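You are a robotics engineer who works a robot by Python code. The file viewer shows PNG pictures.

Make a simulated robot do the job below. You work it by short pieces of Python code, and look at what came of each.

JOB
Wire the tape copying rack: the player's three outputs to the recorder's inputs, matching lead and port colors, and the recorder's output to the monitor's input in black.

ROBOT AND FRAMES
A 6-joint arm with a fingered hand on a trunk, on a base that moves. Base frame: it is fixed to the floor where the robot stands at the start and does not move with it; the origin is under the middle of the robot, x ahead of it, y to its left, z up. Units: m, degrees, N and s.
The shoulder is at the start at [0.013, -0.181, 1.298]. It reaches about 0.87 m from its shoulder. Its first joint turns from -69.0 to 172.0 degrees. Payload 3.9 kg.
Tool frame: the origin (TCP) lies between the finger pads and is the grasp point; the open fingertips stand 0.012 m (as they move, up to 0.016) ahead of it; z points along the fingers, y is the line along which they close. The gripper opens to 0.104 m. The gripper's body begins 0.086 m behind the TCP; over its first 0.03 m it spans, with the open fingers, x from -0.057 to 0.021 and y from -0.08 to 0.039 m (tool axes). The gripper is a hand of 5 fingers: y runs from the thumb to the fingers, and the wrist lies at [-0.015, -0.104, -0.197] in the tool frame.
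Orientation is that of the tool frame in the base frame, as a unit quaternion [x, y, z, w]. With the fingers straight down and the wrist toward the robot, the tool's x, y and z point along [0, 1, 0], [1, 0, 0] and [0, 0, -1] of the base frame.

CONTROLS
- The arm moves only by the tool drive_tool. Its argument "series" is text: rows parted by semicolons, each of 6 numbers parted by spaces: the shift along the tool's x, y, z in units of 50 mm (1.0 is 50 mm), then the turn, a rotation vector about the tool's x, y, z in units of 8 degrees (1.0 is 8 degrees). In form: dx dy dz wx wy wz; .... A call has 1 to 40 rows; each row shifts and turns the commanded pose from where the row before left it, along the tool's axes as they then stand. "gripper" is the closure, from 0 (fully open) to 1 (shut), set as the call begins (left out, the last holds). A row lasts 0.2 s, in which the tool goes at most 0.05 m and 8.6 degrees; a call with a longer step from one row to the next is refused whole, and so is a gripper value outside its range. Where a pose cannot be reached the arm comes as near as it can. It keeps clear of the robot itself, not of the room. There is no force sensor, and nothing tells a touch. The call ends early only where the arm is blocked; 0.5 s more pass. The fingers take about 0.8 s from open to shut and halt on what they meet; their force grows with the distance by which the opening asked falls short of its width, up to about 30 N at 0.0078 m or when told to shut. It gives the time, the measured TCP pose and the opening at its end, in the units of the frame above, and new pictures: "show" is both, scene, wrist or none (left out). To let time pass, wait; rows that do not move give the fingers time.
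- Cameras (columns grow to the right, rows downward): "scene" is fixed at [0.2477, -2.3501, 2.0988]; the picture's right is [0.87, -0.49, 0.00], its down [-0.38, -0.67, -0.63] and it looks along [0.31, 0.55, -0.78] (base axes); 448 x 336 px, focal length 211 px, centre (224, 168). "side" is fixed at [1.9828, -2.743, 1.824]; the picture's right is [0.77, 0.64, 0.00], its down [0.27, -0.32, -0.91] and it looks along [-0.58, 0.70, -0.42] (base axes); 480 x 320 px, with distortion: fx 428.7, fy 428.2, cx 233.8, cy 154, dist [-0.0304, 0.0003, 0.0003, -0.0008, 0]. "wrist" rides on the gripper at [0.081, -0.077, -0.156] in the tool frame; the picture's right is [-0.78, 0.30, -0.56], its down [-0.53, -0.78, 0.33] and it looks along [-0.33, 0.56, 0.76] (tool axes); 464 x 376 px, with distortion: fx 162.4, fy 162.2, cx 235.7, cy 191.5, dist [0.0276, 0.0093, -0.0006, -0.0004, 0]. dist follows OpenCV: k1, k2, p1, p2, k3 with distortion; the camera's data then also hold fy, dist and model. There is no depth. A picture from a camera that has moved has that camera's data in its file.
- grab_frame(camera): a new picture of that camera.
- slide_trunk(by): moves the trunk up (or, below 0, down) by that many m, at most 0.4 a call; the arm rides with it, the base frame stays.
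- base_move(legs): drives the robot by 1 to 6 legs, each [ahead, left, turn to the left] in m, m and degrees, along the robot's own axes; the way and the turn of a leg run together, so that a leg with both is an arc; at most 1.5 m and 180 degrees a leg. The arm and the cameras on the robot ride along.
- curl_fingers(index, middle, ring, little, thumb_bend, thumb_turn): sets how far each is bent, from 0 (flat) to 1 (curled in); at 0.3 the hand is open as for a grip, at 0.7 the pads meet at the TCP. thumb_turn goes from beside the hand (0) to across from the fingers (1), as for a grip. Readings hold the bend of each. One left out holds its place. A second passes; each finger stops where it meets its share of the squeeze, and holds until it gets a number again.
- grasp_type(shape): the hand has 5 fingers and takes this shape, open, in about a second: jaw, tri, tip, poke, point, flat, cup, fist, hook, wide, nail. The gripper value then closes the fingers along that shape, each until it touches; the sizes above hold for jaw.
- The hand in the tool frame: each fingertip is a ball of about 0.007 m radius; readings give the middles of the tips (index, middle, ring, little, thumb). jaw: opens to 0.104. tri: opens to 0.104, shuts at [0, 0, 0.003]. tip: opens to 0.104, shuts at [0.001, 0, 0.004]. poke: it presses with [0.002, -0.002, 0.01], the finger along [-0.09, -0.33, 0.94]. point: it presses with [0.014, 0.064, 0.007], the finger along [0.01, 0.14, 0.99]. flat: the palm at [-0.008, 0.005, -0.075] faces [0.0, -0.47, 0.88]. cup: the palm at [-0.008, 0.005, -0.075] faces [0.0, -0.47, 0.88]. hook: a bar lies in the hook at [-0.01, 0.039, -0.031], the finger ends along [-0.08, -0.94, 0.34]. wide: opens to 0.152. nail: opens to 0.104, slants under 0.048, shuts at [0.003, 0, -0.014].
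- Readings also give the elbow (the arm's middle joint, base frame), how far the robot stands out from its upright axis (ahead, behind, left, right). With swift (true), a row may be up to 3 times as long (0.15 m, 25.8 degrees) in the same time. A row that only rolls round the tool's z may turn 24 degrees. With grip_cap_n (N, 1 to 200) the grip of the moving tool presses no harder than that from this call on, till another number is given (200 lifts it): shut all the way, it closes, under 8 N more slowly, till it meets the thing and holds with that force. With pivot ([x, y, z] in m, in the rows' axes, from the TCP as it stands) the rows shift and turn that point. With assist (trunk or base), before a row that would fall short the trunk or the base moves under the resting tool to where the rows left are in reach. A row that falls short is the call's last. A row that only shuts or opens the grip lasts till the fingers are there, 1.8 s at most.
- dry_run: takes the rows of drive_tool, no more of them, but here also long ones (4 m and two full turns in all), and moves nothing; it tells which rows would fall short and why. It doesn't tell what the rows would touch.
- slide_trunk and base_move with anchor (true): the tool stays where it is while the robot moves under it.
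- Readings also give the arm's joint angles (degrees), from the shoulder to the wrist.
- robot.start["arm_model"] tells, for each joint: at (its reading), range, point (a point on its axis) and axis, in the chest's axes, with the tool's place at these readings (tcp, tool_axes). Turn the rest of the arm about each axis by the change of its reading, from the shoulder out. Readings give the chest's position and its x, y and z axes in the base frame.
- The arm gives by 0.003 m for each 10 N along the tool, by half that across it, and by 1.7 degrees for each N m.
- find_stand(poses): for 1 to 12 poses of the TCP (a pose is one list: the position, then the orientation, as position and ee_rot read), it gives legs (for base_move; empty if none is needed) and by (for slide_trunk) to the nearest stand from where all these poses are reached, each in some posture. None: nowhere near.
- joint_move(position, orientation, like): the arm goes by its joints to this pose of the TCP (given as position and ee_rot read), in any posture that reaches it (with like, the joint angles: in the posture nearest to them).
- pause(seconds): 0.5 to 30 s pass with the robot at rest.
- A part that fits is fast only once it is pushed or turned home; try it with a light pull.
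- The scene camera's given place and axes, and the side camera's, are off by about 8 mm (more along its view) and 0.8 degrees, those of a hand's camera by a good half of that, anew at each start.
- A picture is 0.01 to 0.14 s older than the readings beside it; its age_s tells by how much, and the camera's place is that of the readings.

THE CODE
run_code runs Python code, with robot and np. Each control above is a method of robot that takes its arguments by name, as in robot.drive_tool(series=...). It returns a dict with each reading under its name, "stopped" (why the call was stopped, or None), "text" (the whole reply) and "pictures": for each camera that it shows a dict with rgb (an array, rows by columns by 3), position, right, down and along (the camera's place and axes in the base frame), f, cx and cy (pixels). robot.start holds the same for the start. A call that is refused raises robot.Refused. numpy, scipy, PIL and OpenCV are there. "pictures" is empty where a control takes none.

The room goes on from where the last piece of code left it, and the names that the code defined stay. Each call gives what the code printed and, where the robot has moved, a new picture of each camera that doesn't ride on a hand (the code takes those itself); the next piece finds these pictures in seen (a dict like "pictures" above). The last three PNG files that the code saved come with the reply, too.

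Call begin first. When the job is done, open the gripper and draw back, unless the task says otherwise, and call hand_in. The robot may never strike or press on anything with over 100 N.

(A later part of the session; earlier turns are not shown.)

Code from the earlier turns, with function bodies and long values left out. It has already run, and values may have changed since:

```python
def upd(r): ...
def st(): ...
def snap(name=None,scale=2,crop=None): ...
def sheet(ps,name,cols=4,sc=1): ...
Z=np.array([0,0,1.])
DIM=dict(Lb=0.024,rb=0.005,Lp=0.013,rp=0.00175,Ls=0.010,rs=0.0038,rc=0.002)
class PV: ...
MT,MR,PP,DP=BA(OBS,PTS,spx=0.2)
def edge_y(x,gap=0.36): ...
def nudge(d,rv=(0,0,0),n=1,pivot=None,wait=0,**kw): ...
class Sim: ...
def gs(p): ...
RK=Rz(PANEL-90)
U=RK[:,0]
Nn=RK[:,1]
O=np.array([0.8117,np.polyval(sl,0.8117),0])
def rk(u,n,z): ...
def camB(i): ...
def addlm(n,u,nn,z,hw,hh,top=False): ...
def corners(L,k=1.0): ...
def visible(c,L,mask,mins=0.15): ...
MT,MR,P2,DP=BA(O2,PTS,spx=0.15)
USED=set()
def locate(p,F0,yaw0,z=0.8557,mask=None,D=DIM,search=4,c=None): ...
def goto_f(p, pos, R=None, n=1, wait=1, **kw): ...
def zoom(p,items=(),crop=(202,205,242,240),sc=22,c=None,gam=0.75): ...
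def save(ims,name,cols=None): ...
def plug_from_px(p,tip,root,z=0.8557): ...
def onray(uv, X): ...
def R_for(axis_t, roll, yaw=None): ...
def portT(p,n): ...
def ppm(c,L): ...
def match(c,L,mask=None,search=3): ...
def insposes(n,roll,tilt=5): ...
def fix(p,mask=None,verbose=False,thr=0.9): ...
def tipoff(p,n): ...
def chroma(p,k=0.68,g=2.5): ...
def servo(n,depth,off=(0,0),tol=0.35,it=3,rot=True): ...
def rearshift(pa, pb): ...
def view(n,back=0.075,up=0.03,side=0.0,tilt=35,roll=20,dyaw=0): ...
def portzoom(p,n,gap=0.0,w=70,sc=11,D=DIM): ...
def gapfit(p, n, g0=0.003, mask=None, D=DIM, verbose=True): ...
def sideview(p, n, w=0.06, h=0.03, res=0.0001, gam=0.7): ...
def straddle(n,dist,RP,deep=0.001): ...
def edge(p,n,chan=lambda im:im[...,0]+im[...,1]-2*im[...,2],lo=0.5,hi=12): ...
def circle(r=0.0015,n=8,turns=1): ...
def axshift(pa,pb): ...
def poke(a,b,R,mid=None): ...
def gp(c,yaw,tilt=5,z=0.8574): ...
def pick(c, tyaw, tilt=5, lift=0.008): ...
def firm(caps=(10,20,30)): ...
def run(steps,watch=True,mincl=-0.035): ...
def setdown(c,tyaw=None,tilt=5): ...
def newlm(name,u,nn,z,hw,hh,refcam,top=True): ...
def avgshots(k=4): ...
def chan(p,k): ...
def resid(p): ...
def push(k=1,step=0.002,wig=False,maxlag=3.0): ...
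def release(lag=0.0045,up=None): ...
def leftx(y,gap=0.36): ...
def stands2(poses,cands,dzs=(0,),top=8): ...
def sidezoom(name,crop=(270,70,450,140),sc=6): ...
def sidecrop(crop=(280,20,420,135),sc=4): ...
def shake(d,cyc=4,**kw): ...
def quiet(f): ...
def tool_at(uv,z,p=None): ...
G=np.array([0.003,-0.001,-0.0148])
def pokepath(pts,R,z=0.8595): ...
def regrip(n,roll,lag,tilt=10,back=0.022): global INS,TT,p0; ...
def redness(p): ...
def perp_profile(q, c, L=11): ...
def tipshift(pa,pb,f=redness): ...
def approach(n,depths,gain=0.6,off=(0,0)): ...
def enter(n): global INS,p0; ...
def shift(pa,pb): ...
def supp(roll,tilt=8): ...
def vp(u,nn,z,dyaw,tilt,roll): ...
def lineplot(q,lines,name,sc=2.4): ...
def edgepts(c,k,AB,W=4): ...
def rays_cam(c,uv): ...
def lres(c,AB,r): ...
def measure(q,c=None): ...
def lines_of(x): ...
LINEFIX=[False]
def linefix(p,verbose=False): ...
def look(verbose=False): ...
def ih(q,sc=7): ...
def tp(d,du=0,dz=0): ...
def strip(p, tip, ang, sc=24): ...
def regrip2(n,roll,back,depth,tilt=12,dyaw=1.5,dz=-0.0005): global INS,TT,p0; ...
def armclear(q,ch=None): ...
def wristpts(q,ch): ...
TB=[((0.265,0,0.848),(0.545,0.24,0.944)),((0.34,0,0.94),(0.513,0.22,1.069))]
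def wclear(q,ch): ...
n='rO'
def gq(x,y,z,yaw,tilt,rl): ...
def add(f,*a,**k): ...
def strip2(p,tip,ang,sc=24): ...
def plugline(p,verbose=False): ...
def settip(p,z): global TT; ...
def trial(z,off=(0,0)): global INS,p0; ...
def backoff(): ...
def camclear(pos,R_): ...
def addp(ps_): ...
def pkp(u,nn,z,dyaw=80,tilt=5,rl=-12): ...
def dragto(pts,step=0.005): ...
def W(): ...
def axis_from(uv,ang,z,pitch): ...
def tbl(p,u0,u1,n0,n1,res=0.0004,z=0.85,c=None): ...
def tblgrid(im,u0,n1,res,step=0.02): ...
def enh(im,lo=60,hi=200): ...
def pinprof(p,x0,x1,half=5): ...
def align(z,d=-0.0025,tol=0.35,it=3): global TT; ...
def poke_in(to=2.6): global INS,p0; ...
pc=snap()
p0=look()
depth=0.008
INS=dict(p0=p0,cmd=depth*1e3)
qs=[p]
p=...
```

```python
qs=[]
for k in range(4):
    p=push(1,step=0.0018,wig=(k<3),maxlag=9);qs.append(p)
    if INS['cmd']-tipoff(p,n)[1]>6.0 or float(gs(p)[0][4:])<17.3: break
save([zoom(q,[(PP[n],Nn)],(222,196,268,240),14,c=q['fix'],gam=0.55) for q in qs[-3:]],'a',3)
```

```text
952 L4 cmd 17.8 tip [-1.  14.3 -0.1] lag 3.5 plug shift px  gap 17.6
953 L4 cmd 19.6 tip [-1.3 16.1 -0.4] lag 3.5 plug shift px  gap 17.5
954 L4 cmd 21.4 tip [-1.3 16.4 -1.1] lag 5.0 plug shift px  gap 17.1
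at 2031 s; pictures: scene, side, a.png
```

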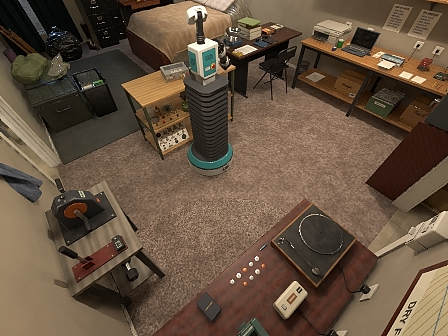

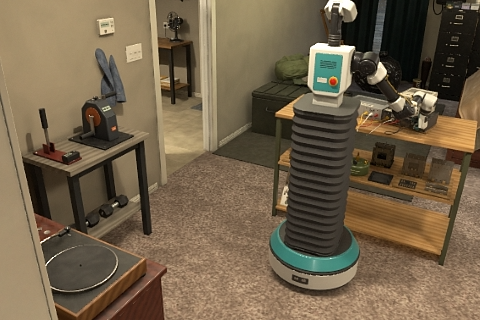

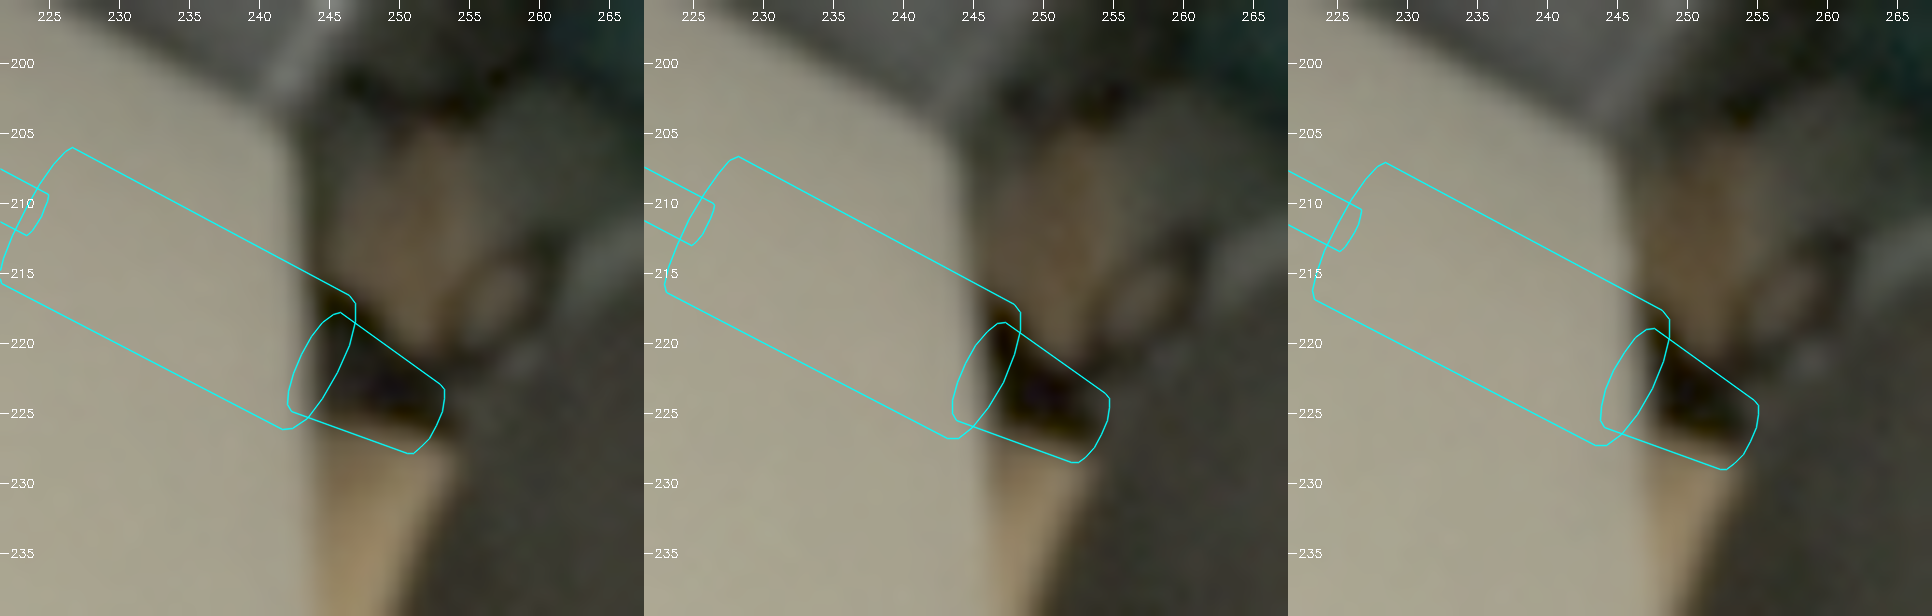

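```python
upd(robot.drive_tool(series='0 0 0 0 0 0',gripper=1,grip_cap_n=15))
nudge(-Nn*0.006,n=2,wait=1);p=look();print('eased',tipoff(p,n),gs(p));pe=p
upd(robot.drive_tool(series='0 0 0 0 0 0',gripper=0.8,grip_cap_n=5));p=look();print('open',tipoff(p,n),gs(p),p['nfix']);po=p
USED.add('rO')
print('G',np.round((p['ftcp']+p['fR']@G-PP[n])@RK*1e3,1))
save([zoom(q,[(PP[n],Nn)],(222,196,268,240),14,c=q['fix'],gam=0.55) for q in (pe,po)],'a',2)
sheet([po],'b',cols=1,sc=2)
```

```text
eased [-1.1 15.3  0.1] ('gap 19.1', [0.0041, 0.0067, -0.0132], [0.0038, -0.0123, -0.0148])
open [-1.5 16.3  2.3] ('gap 36.6', [0.0031, 0.0183, -0.0128], [0.0027, -0.0182, -0.0156]) L4
G [ -2.  -16.9   1.4]
at 2035 s; pictures: scene, side, a.png, b.png
```

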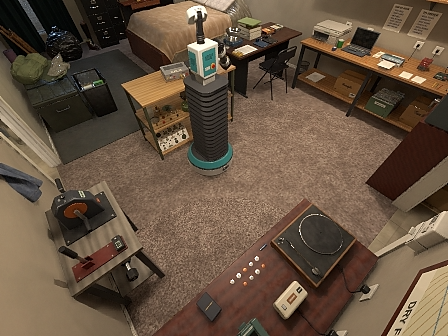

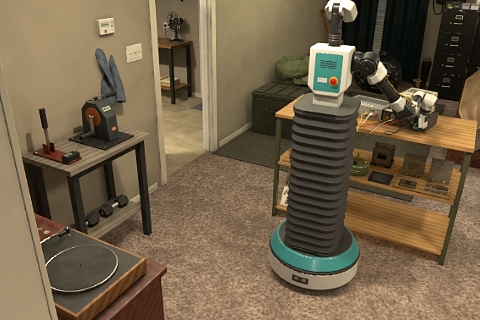

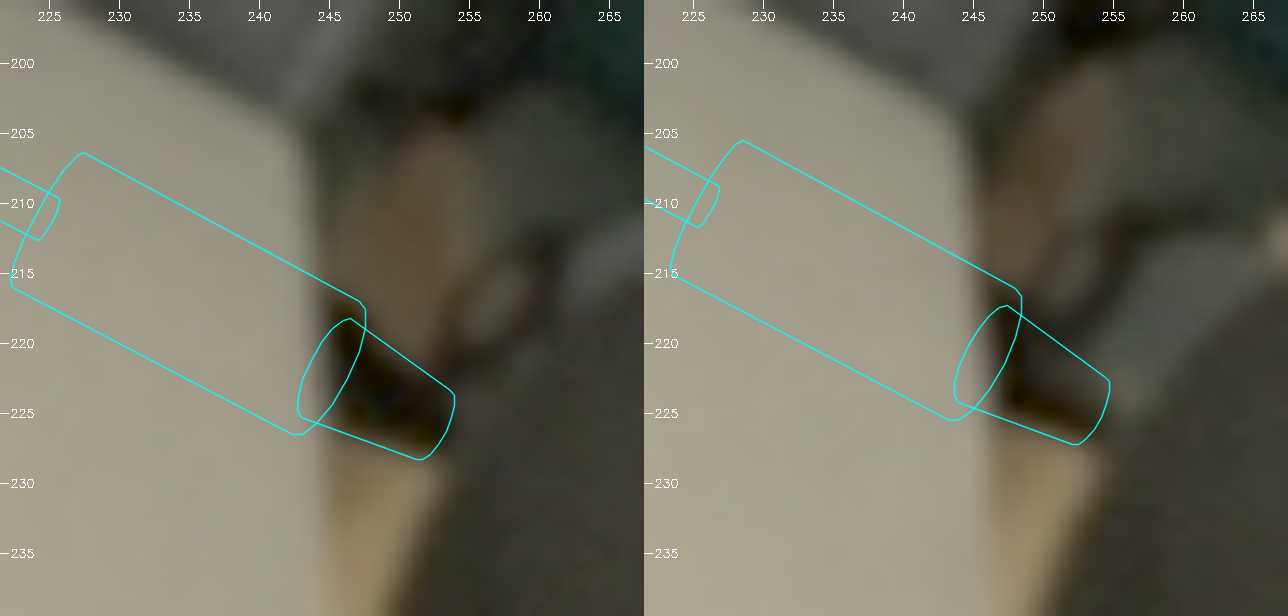

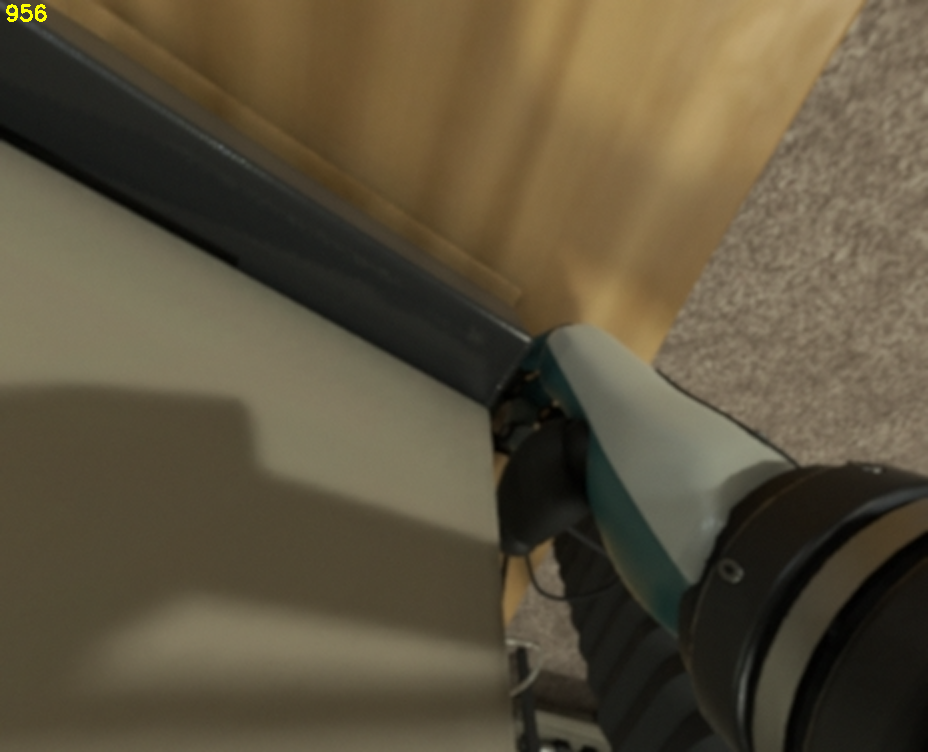

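```python
R=p['fR'];zt=-R[:,2];zt=zt-Nn*(zt@Nn);zt/=np.linalg.norm(zt)
nudge(zt*0.022-Nn*0.004,n=4,wait=1);a1=look()
nudge(zt*0.022-Nn*0.02+Z*0.005,n=4,wait=1);a2=look()
nudge(-Nn*0.022+Z*0.005,n=3,wait=1);a3=look()
st()
sheet([a2,a3],'a',cols=2,sc=1.8)
```

```text
t 2039.7 pos [1.3079, -0.151, 0.9224] q [0.669, 0.583, -0.246, -0.391] w 0.0203 J [0.0, 53.1, 0.0, 92.1, 65.6, -77.0, 114.6] elbow [1.3893, -0.5251, 1.1442]
at 2040 s; pictures: scene, side, a.png
```

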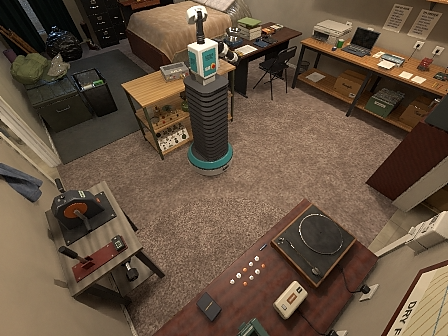

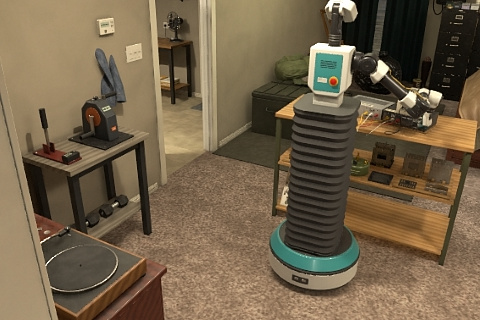

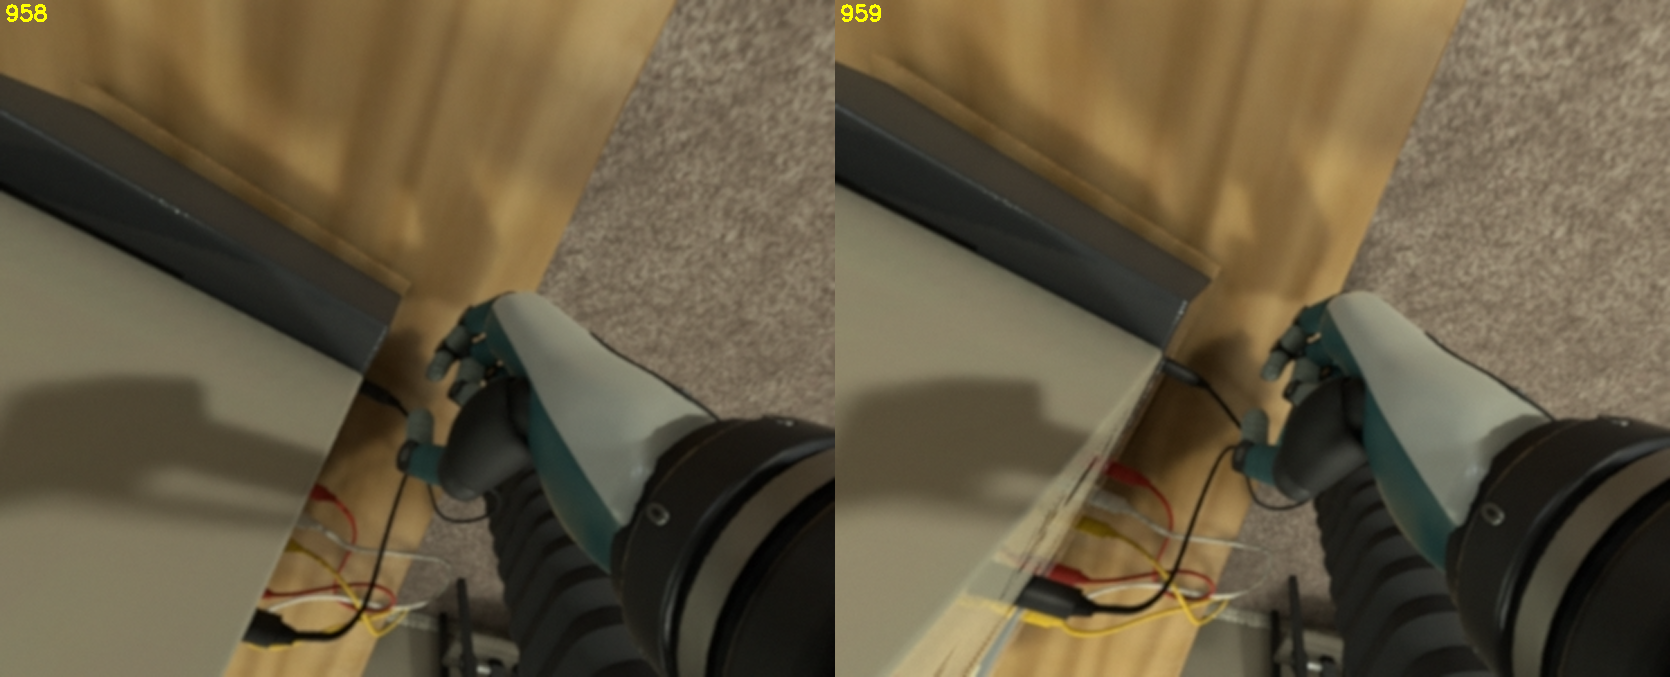

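```python
nudge(-Nn*0.016,n=2,wait=1);a4=look(True)
save([sideview(q,k) for q in (a3,a4) for k in ('rO','mI','rIr')],'a',3)
save([zoom(q,[(PP['rO'],Nn)],(165,185,225,225),12,c=q['fix'],gam=0.55) for q in (a3,)]+[zoom(a3,[],(165,185,225,225),12,c=a3['fix'],gam=0.55)],'b',2)
print(a3['nfix'],a4['nfix'])
```

```text
linefix 960 ['L1', 'L3', 'L4'] [ 0.4 -0.2  0.5] [ 0.01 -0.18 -0.17] med 0.05
L3 L3
at 2041 s; pictures: scene, side, a.png, b.png
```

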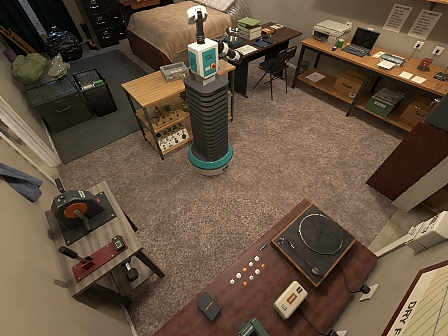

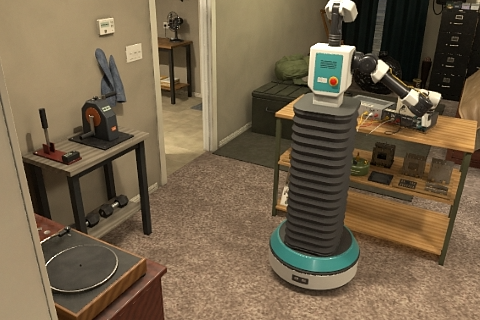

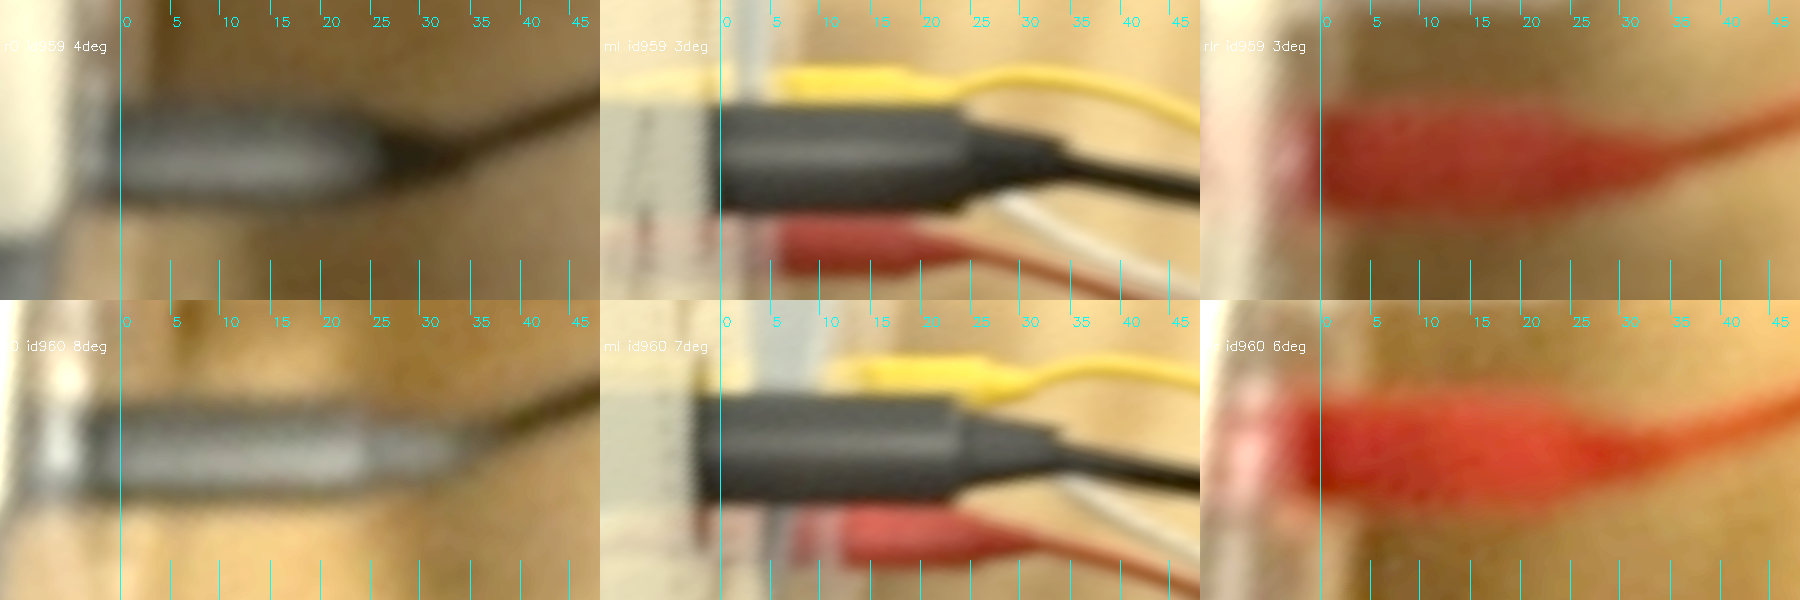

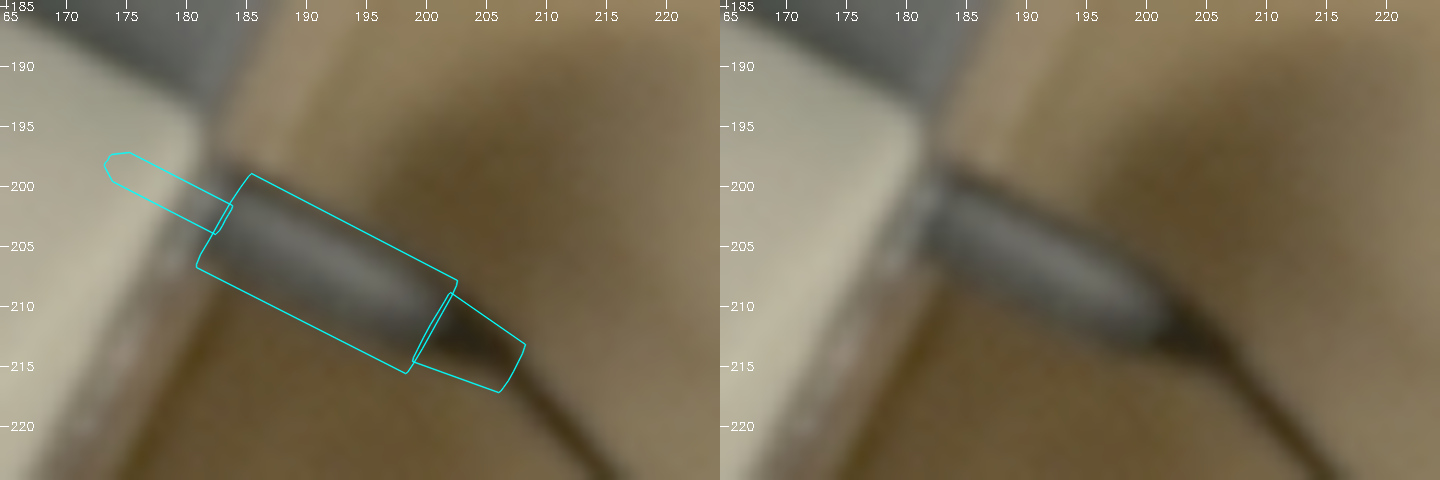

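```python
LINEFIX[0]=False
for k in PP: print(k,np.round((PP[k]-O)@RK,3))
s=Sim()
s.arm(*vp(0.51,-0.11,1.0,0,14,45));W()
s.base(0.95,-0.80,104);W()
s.arm(*vp(0.42,-0.21,1.0,0,25,30));W()
print('cam',np.round((s.p+s.R@MT-O)@RK,3))
s.base(0.77,-0.82,104);W()
print('cam',np.round((s.p+s.R@MT-O)@RK,3),np.round((s.p-O)@RK,3))
steps=list(s.steps)
s.arm(*vp(0.20,-0.13,0.985,0,35,20));W()
print('cam',np.round((s.p+s.R@MT-O)@RK,3),camclear(s.p,s.R))
print(TB)
```

```text
K1 [-0.234 -0.018  0.856]
K2 [-0.202  0.007  0.855]
R1 [-0.169 -0.181  0.855]
W1 [-0.185  0.128  0.856]
W2 [-0.217  0.152  0.855]
Y1 [-0.235 -0.137  0.856]
Y2 [-0.205 -0.111  0.857]
mI [ 0.387 -0.     0.992]
mO [ 0.467 -0.     0.992]
pIr [ 0.072 -0.     0.896]
pIw [ 0.036 -0.     0.896]
pIy [ 0.    -0.     0.896]
pOr [0.22  0.    0.896]
pOw [0.184 0.    0.896]
pOy [ 0.148 -0.     0.896]
rIr [0.366 0.    0.896]
rIw [0.33  0.    0.896]
rIy [0.294 0.    0.896]
rO [0.477 0.    0.896]
R2 [-0.13  -0.183  0.855]
arm FAIL at 0.7857142857142857
    wclear [0.179, 0.117]
    wclear [0.179, 0.117]
    wclear [0.179, 0.117]
cam [ 0.59  -0.029  1.087]
    wclear [0.179, 0.117]
cam [ 0.59  -0.029  1.087] [ 0.499 -0.078  0.923]
    wclear [0.179, 0.117]
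cam [ 0.59  -0.029  1.087] 0.084
[((0.265, 0, 0.848), (0.545, 0.24, 0.944)), ((0.34, 0, 0.94), (0.513, 0.22, 1.069))]
at 2041 s; pictures: none, as the robot has not moved
```

```python
s=Sim()
s.arm(*vp(0.525,-0.085,0.955,1.5,12,54));W()
s.base(0.96,-0.76,104,True);W()
s.arm(*vp(0.525,-0.13,1.0,0,16,45));W()
s.base(0.96,-0.87,104);W()
s.arm(*vp(0.47,-0.23,1.0,0,28,28));W()
print('cam',np.round((s.p+s.R@MT-O)@RK,3))
s.base(0.84,-0.89,104);W()
print('cam',np.round((s.p+s.R@MT-O)@RK,3),np.round((s.p-O)@RK,3))
steps=list(s.steps)
s.base(0.71,-0.86,104);W()
s.arm(*vp(0.20,-0.13,0.985,0,35,20));W()
print('cam',np.round((s.p+s.R@MT-O)@RK,3),camclear(s.p,s.R))
```

```text
arm m 43 cl 0.048 [-11  65  98  76 -67 119] tcp [ 1.319 -0.174  0.945] base [  0.969  -0.672 103.8  ] gap 0.581 ahead/right [0.4  0.46]
    wclear [0.202, 0.138]
anch m 28 cl 0.055 [ 21  45  72  58 -87 103] tcp [ 1.319 -0.174  0.945] base [  0.96  -0.76 104.  ] gap 0.644 ahead/right [0.48 0.49]
    wclear [0.204, 0.129]
arm m 29 cl 0.058 [  1  60  99  61 -81 126] tcp [ 1.318 -0.218  0.989] base [  0.96  -0.76 104.  ] gap 0.644 ahead/right [0.44 0.48]
    wclear [0.268, 0.196]
base m 34 cl 0.11 [  1  60  99  61 -81 126] tcp [ 1.318 -0.328  0.989] base [  0.96  -0.87 104.  ] gap 0.731 ahead/right [0.44 0.48]
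    wclear [0.341, 0.285]
arm m 18 cl 0.196 [  8  31 107  13 -97 127] tcp [ 1.261 -0.311  0.987] base [  0.96  -0.87 104.  ] gap 0.731 ahead/right [0.47 0.43]
    wclear [0.362, 0.296]
cam [ 0.478 -0.227  1.18 ]
base m 18 cl 0.198 [  8  31 107  13 -97 127] tcp [ 1.141 -0.331  0.987] base [  0.84  -0.89 104.  ] gap 0.731 ahead/right [0.47 0.43]
    wclear [0.383, 0.322]
cam [ 0.36  -0.255  1.18 ] [ 0.346 -0.253  0.987]
base m 18 cl 0.204 [  8  31 107  13 -97 127] tcp [ 1.011 -0.301  0.987] base [  0.71  -0.86 104.  ] gap 0.689 ahead/right [0.47 0.43]
    wclear [0.366, 0.315]
arm m 19 cl 0.096 [ 27  17  77 -11 -81 120] tcp [ 1.    -0.193  0.972] base [  0.71  -0.86 104.  ] gap 0.689 ahead/right [0.58 0.44]
    wclear [0.297, 0.257]
cam [ 0.183 -0.147  1.164] 0.235
at 2041 s; pictures: none, as the robot has not moved
```

```python
ps=run(steps,watch=False)
p=look(True)
sheet([p],'a',cols=1,sc=3)
sheet(ps[1::2],'b',cols=3,sc=1.2)
```

```text
arm 2042.1 [1.3192, -0.1754, 0.945] [0.9689, -0.6722, 103.8] gap 36.5 [-11  66   0  99  76 -68 119]
base 2044.7 [1.3196, -0.1746, 0.9437] [0.9588, -0.7595, 103.8] gap 36.5 [ 21  45   0  73  58 -88 103]
arm 2046.1 [1.3168, -0.2183, 0.9891] [0.9588, -0.7595, 103.8] gap 36.5 [  1  60   0 101  60 -82 127]
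base 2047.8 [1.316, -0.3288, 0.9917] [0.9608, -0.8706, 104.4] gap 36.5 [  1  60   0 101  60 -82 127]
off by 0.003599173346824137 0.31905210850165644 time: 2049.4
position: [1.2616, -0.3088, 0.9843]
ee_rot: [0.728, 0.601, 0.01, -0.33]
gripper_width: 0.0203
shape: nail
bend: [0.72, 0.93, 0.95, 0.96, 0.5, 1.0]
fingertips: [[0.0031, 0.0183, -0.0128], [-0.0086, -0.0041, -0.0472], [-0.0246, -0.0067, -0.0552], [-0.0373, -0.0072, -0.0626], [0.0027, -0.0182, -0.0156]]
joint angles: [9.2, 30.4, 0.0, 106.2, 12.2, -97.6, 126.4]
elbow: [1.2771, -0.7006, 1.
arm 2049.4 [1.2616, -0.3088, 0.9843] [0.9608, -0.8703, 104.4] gap 36.5 [  9  30   0 106  12 -98 126]
base 2051.2 [1.1399, -0.3316, 0.9859] [0.8415, -0.887, 103.9] gap 36.5 [  9  30   0 106  12 -98 126]
fix 967 13 dp [-0.7 -1.   0.6] [-0.   -0.09 -0.  ] med px 0.08
at 2052 s; pictures: scene, side, a.png, b.png
```

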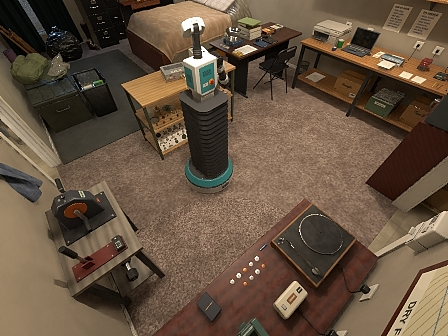

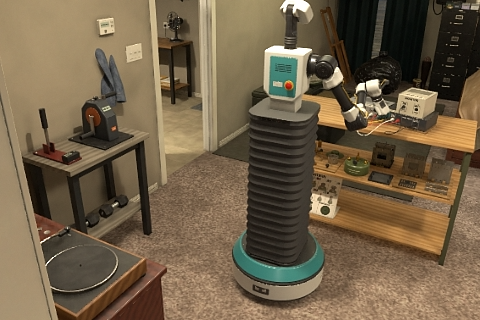

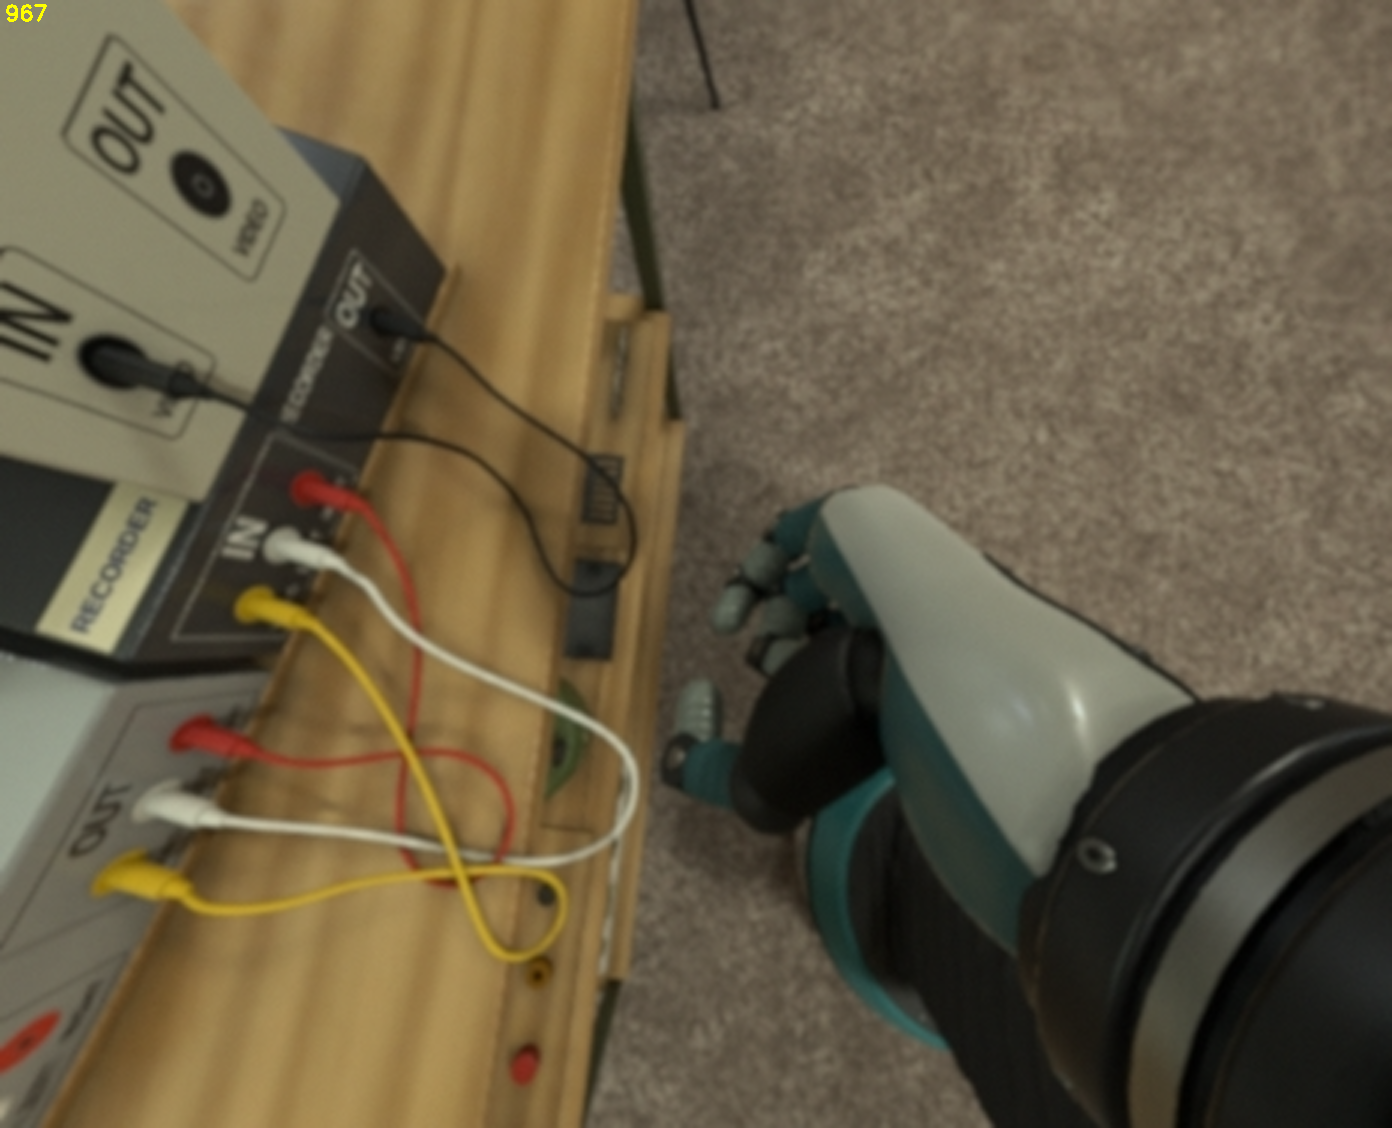

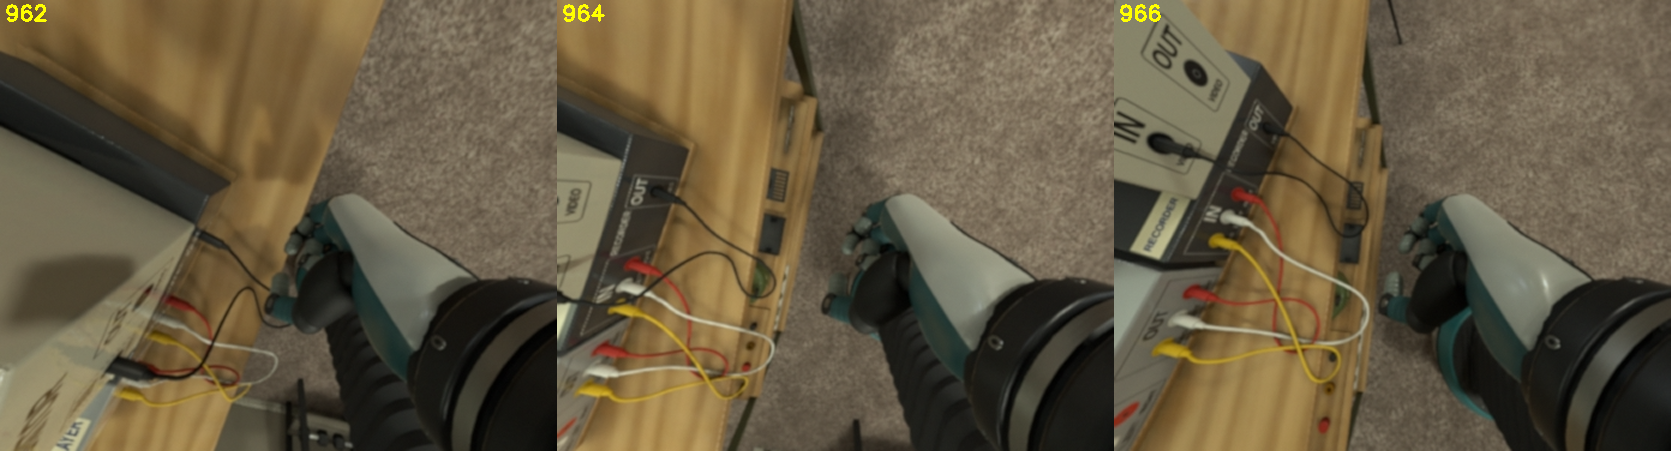

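```python
s=Sim()
s.base(0.72,-0.87,104);W()
s.arm(*vp(0.205,-0.19,0.99,0,10,28));W()
s.base(0.715,-0.79,104);W()
s.arm(*vp(0.205,-0.092,0.965,0,8,26));W()
print('cam',np.round((s.p+s.R@MT-O)@RK,3),camclear(s.p,s.R),'gap',edge_y(0.715,0)+0.79)
steps=list(s.steps)
```

```text
base m 17 cl 0.212 [  9  30 106  12 -98 126] tcp [ 1.019 -0.313  0.984] base [  0.72  -0.87 104.  ] gap 0.698 ahead/right [0.47 0.43]
    wclear [0.374, 0.321]
arm m 10 cl 0.162 [  31   22   79    9 -105  105] tcp [ 0.998 -0.26   0.976] base [  0.72  -0.87 104.  ] gap 0.698 ahead/right [0.52 0.42]
    wclear [0.304, 0.239]
base m 10 cl 0.084 [  31   22   79    9 -105  105] tcp [ 0.993 -0.18   0.976] base [  0.715  -0.79  104.   ] gap 0.635 ahead/right [0.52 0.42]
    wclear [0.258, 0.184]
arm m 11 cl 0.063 [ 35  21  67   5 -99 101] tcp [ 1.005 -0.162  0.951] base [  0.715  -0.79  104.   ] gap 0.635 ahead/right [0.54 0.43]
    wclear [0.227, 0.155]
cam [ 0.202 -0.034  1.136] 0.157 gap 0.49485500000000004
at 2052 s; pictures: none, as the robot has not moved
```

```python
ps=run(steps,watch=False)
p=look(True);pv=p
save([sideview(p,k) for k in ('pOy','pOw','pOr','rIy','rIw','rIr')],'a',3)
sheet([p],'b',cols=1,sc=2.5)
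```

```text
base 2053.6 [1.0201, -0.3142, 0.9846] [0.7154, -0.8719, 104.0] gap 36.5 [  9  30   0 106  12 -98 126]
arm 2055.0 [0.9977, -0.2584, 0.9766] [0.7157, -0.8719, 104.0] gap 36.5 [  32   22    0   78    8 -105  104]
base 2056.9 [0.9953, -0.1756, 0.9758] [0.7168, -0.7853, 104.1] gap 36.5 [  32   22    0   79    8 -105  104]
arm 2057.8 [1.0042, -0.1625, 0.9513] [0.7169, -0.7855, 104.1] gap 36.5 [  36   21    0   68    5 -100  101]
fix 972 9 dp [ 0.5 -0.9  0.1] [ 0.    0.02 -0.06] med px 0.05
at 2058 s; pictures: scene, side, a.png, b.png
```

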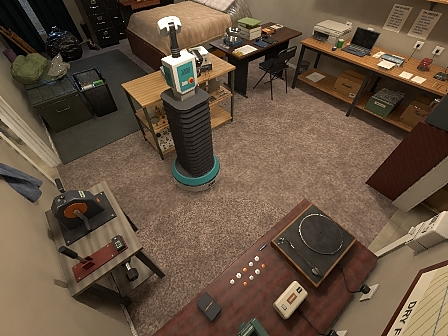

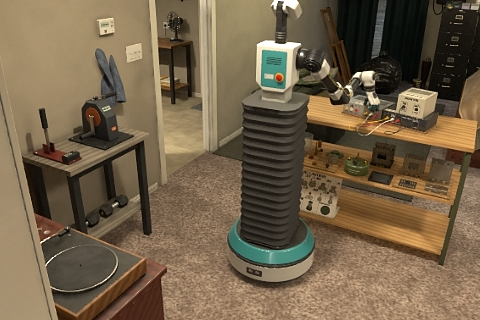

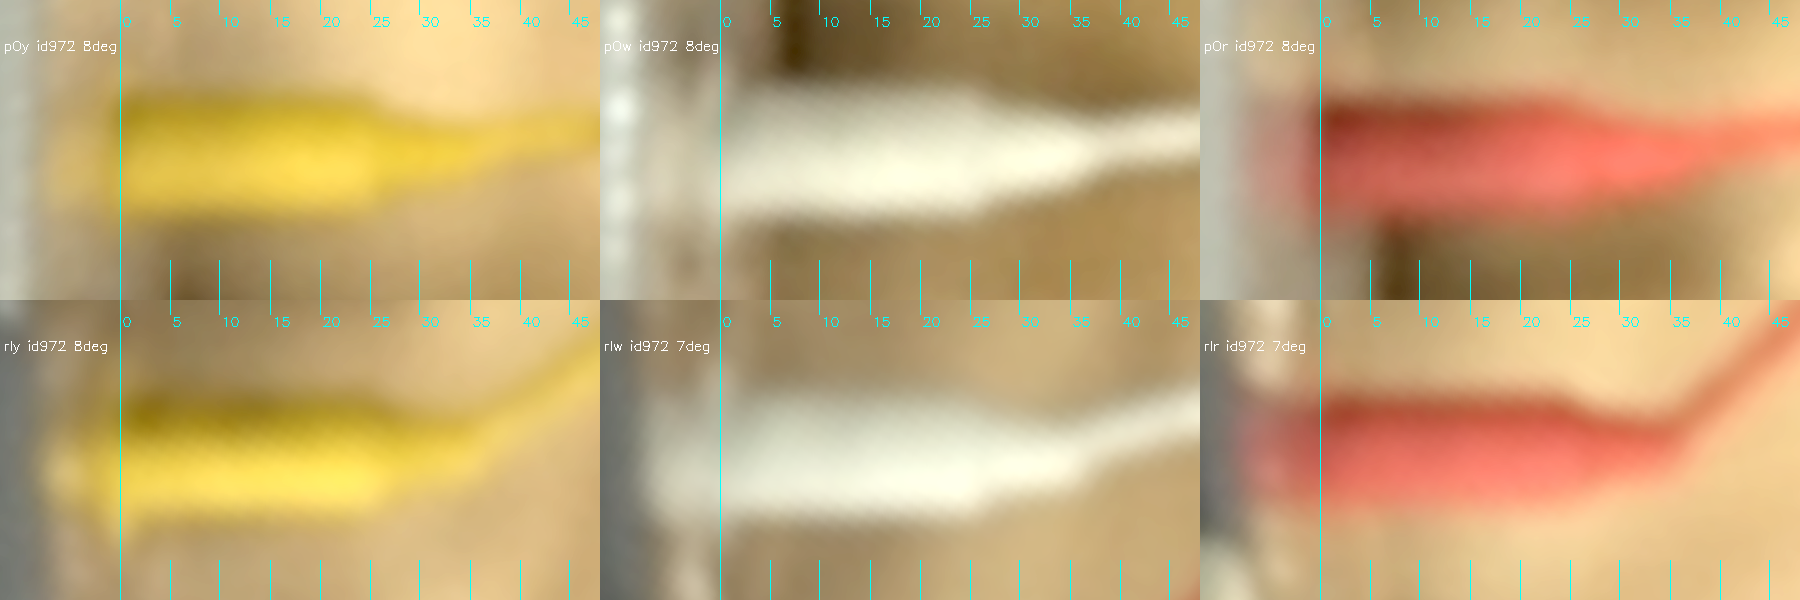

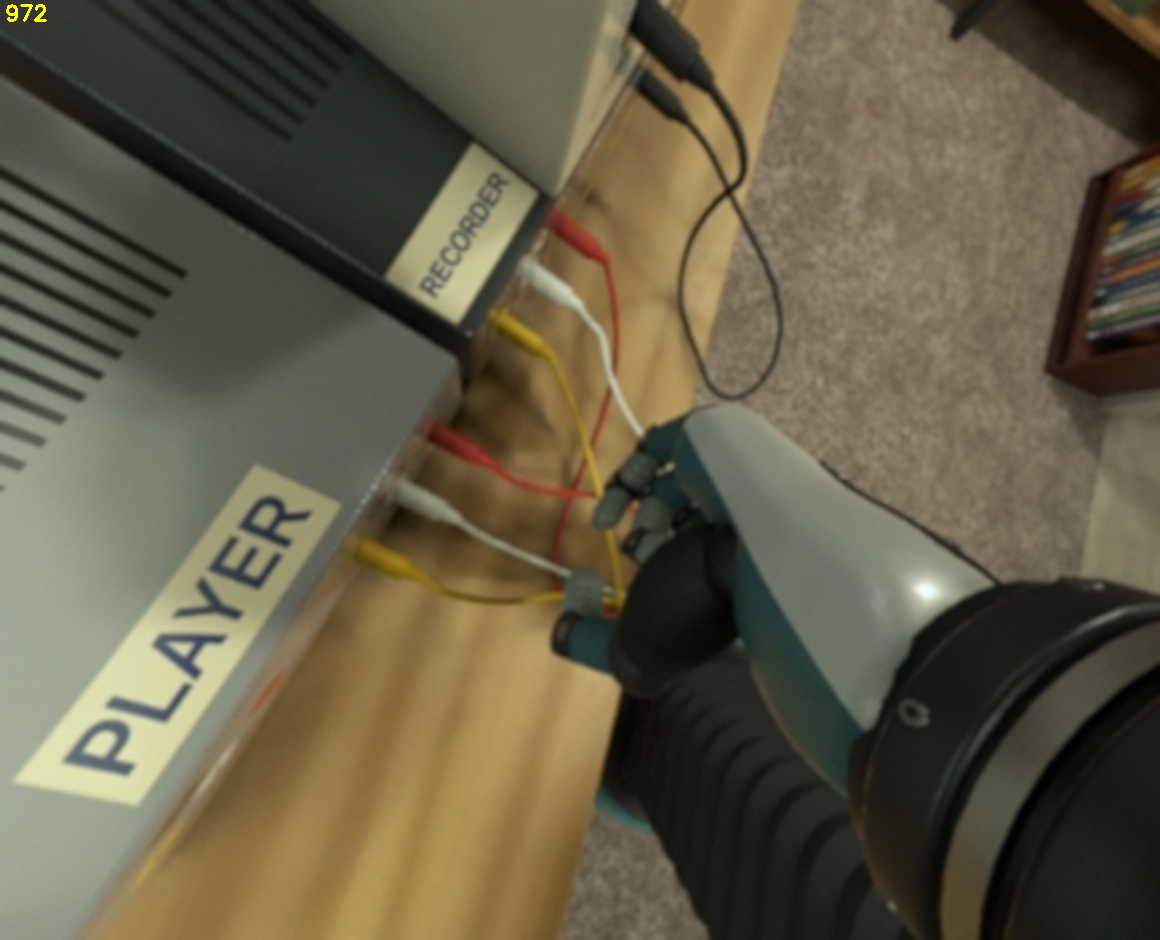

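```python
s=Sim()
s.arm(*vp(0.205,-0.13,1.01,0,14,28));W()
s.base(0.74,-0.99,104);W()
ps=run(s.steps,watch=False)
upd(robot.drive_tool(series='0 0 0 0 0 0',gripper=0.0,grip_cap_n=200))
upd(robot.pause(seconds=3));p=look(True);st()
sheet([p],'a',cols=1,sc=3)
save([sideview(p,k) for k in ('pOy','pOw','pOr','rIy','rIw','rIr')],'b',3)
```

```text
arm m 7 cl 0.066 [  25   26   92   13 -108  111] tcp [ 1.002 -0.199  0.996] base [  0.717  -0.786 104.1  ] gap 0.632 ahead/right [0.5  0.42]
    wclear [0.287, 0.211]
base m 7 cl 0.127 [  25   26   92   13 -108  111] tcp [ 1.026 -0.404  0.996] base [  0.74  -0.99 104.  ] gap 0.8 ahead/right [0.5  0.42]
    wclear [0.428, 0.372]
arm 2059.4 [1.0017, -0.1987, 0.9968] [0.7169, -0.7855, 104.1] gap 36.5 [  26   25    0   91   11 -108  110]
base 2061.7 [1.0274, -0.4054, 0.9944] [0.7412, -0.9962, 103.8] gap 36.5 [  26   25    0   91   11 -108  110]
fix: only []
t 2070.4 pos [1.0272, -0.4049, 0.9943] q [0.722, 0.639, -0.077, -0.253] w 0.099 J [26.0, 24.9, 0.0, 90.7, 11.3, -108.5, 109.9] elbow [1.0114, -0.7535, 1.0852]
at 2070 s; pictures: scene, side, a.png, b.png
```

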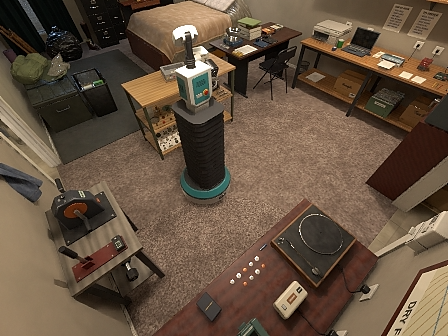

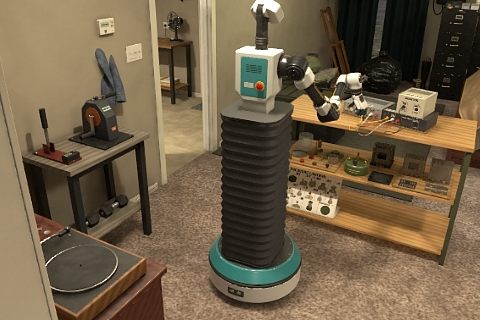

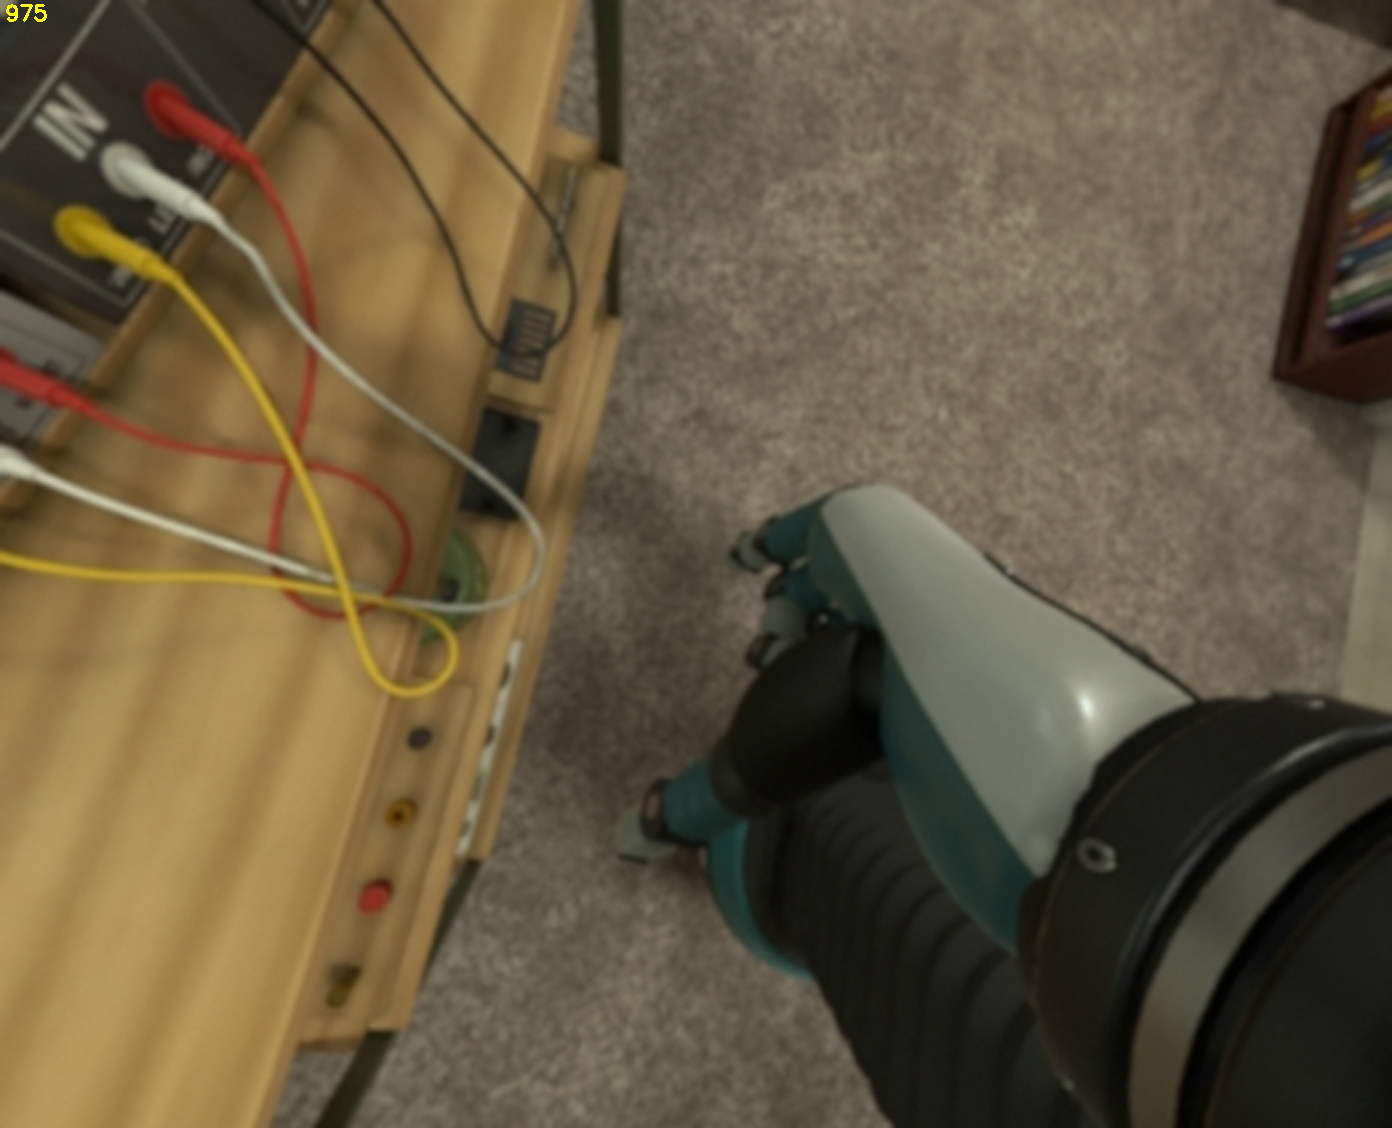

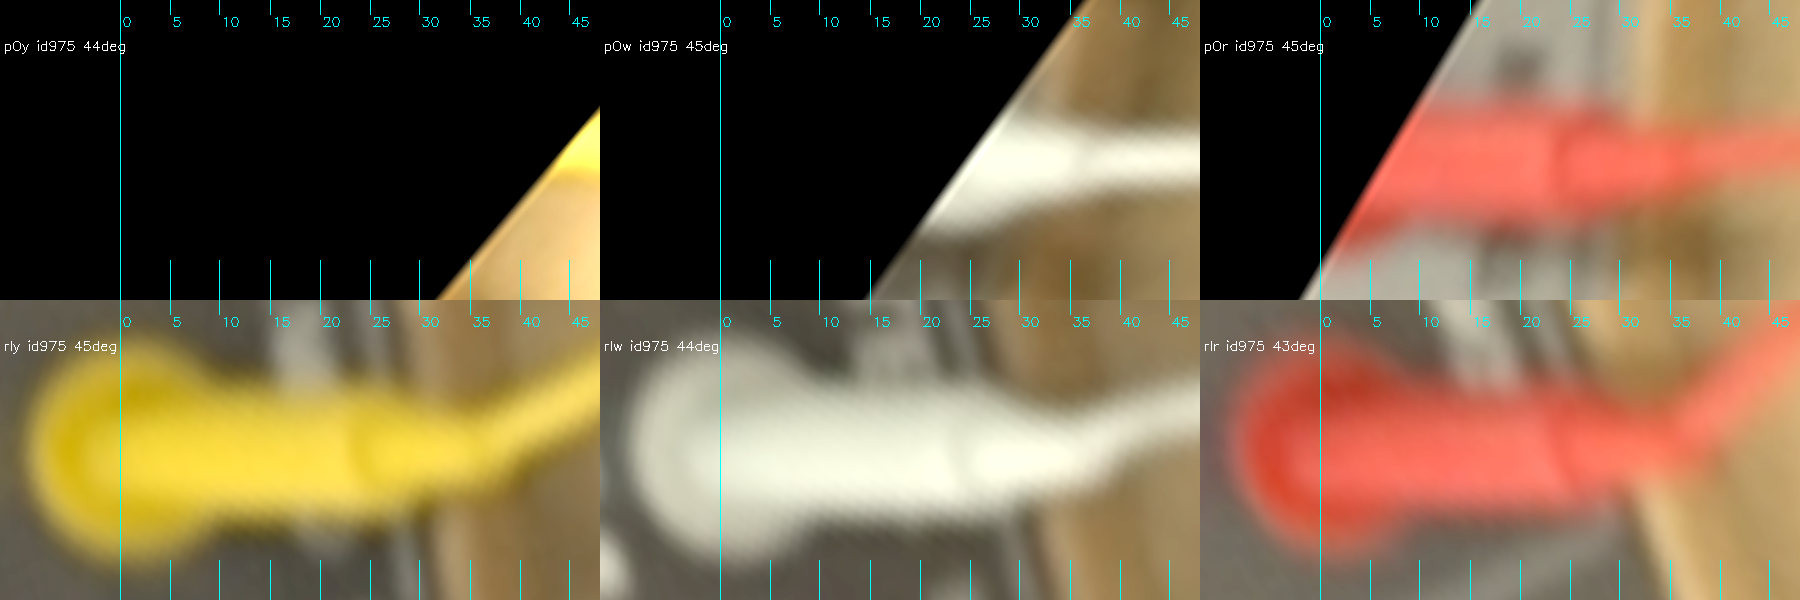

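Request:
hand_in()

```text
Handed in.
```

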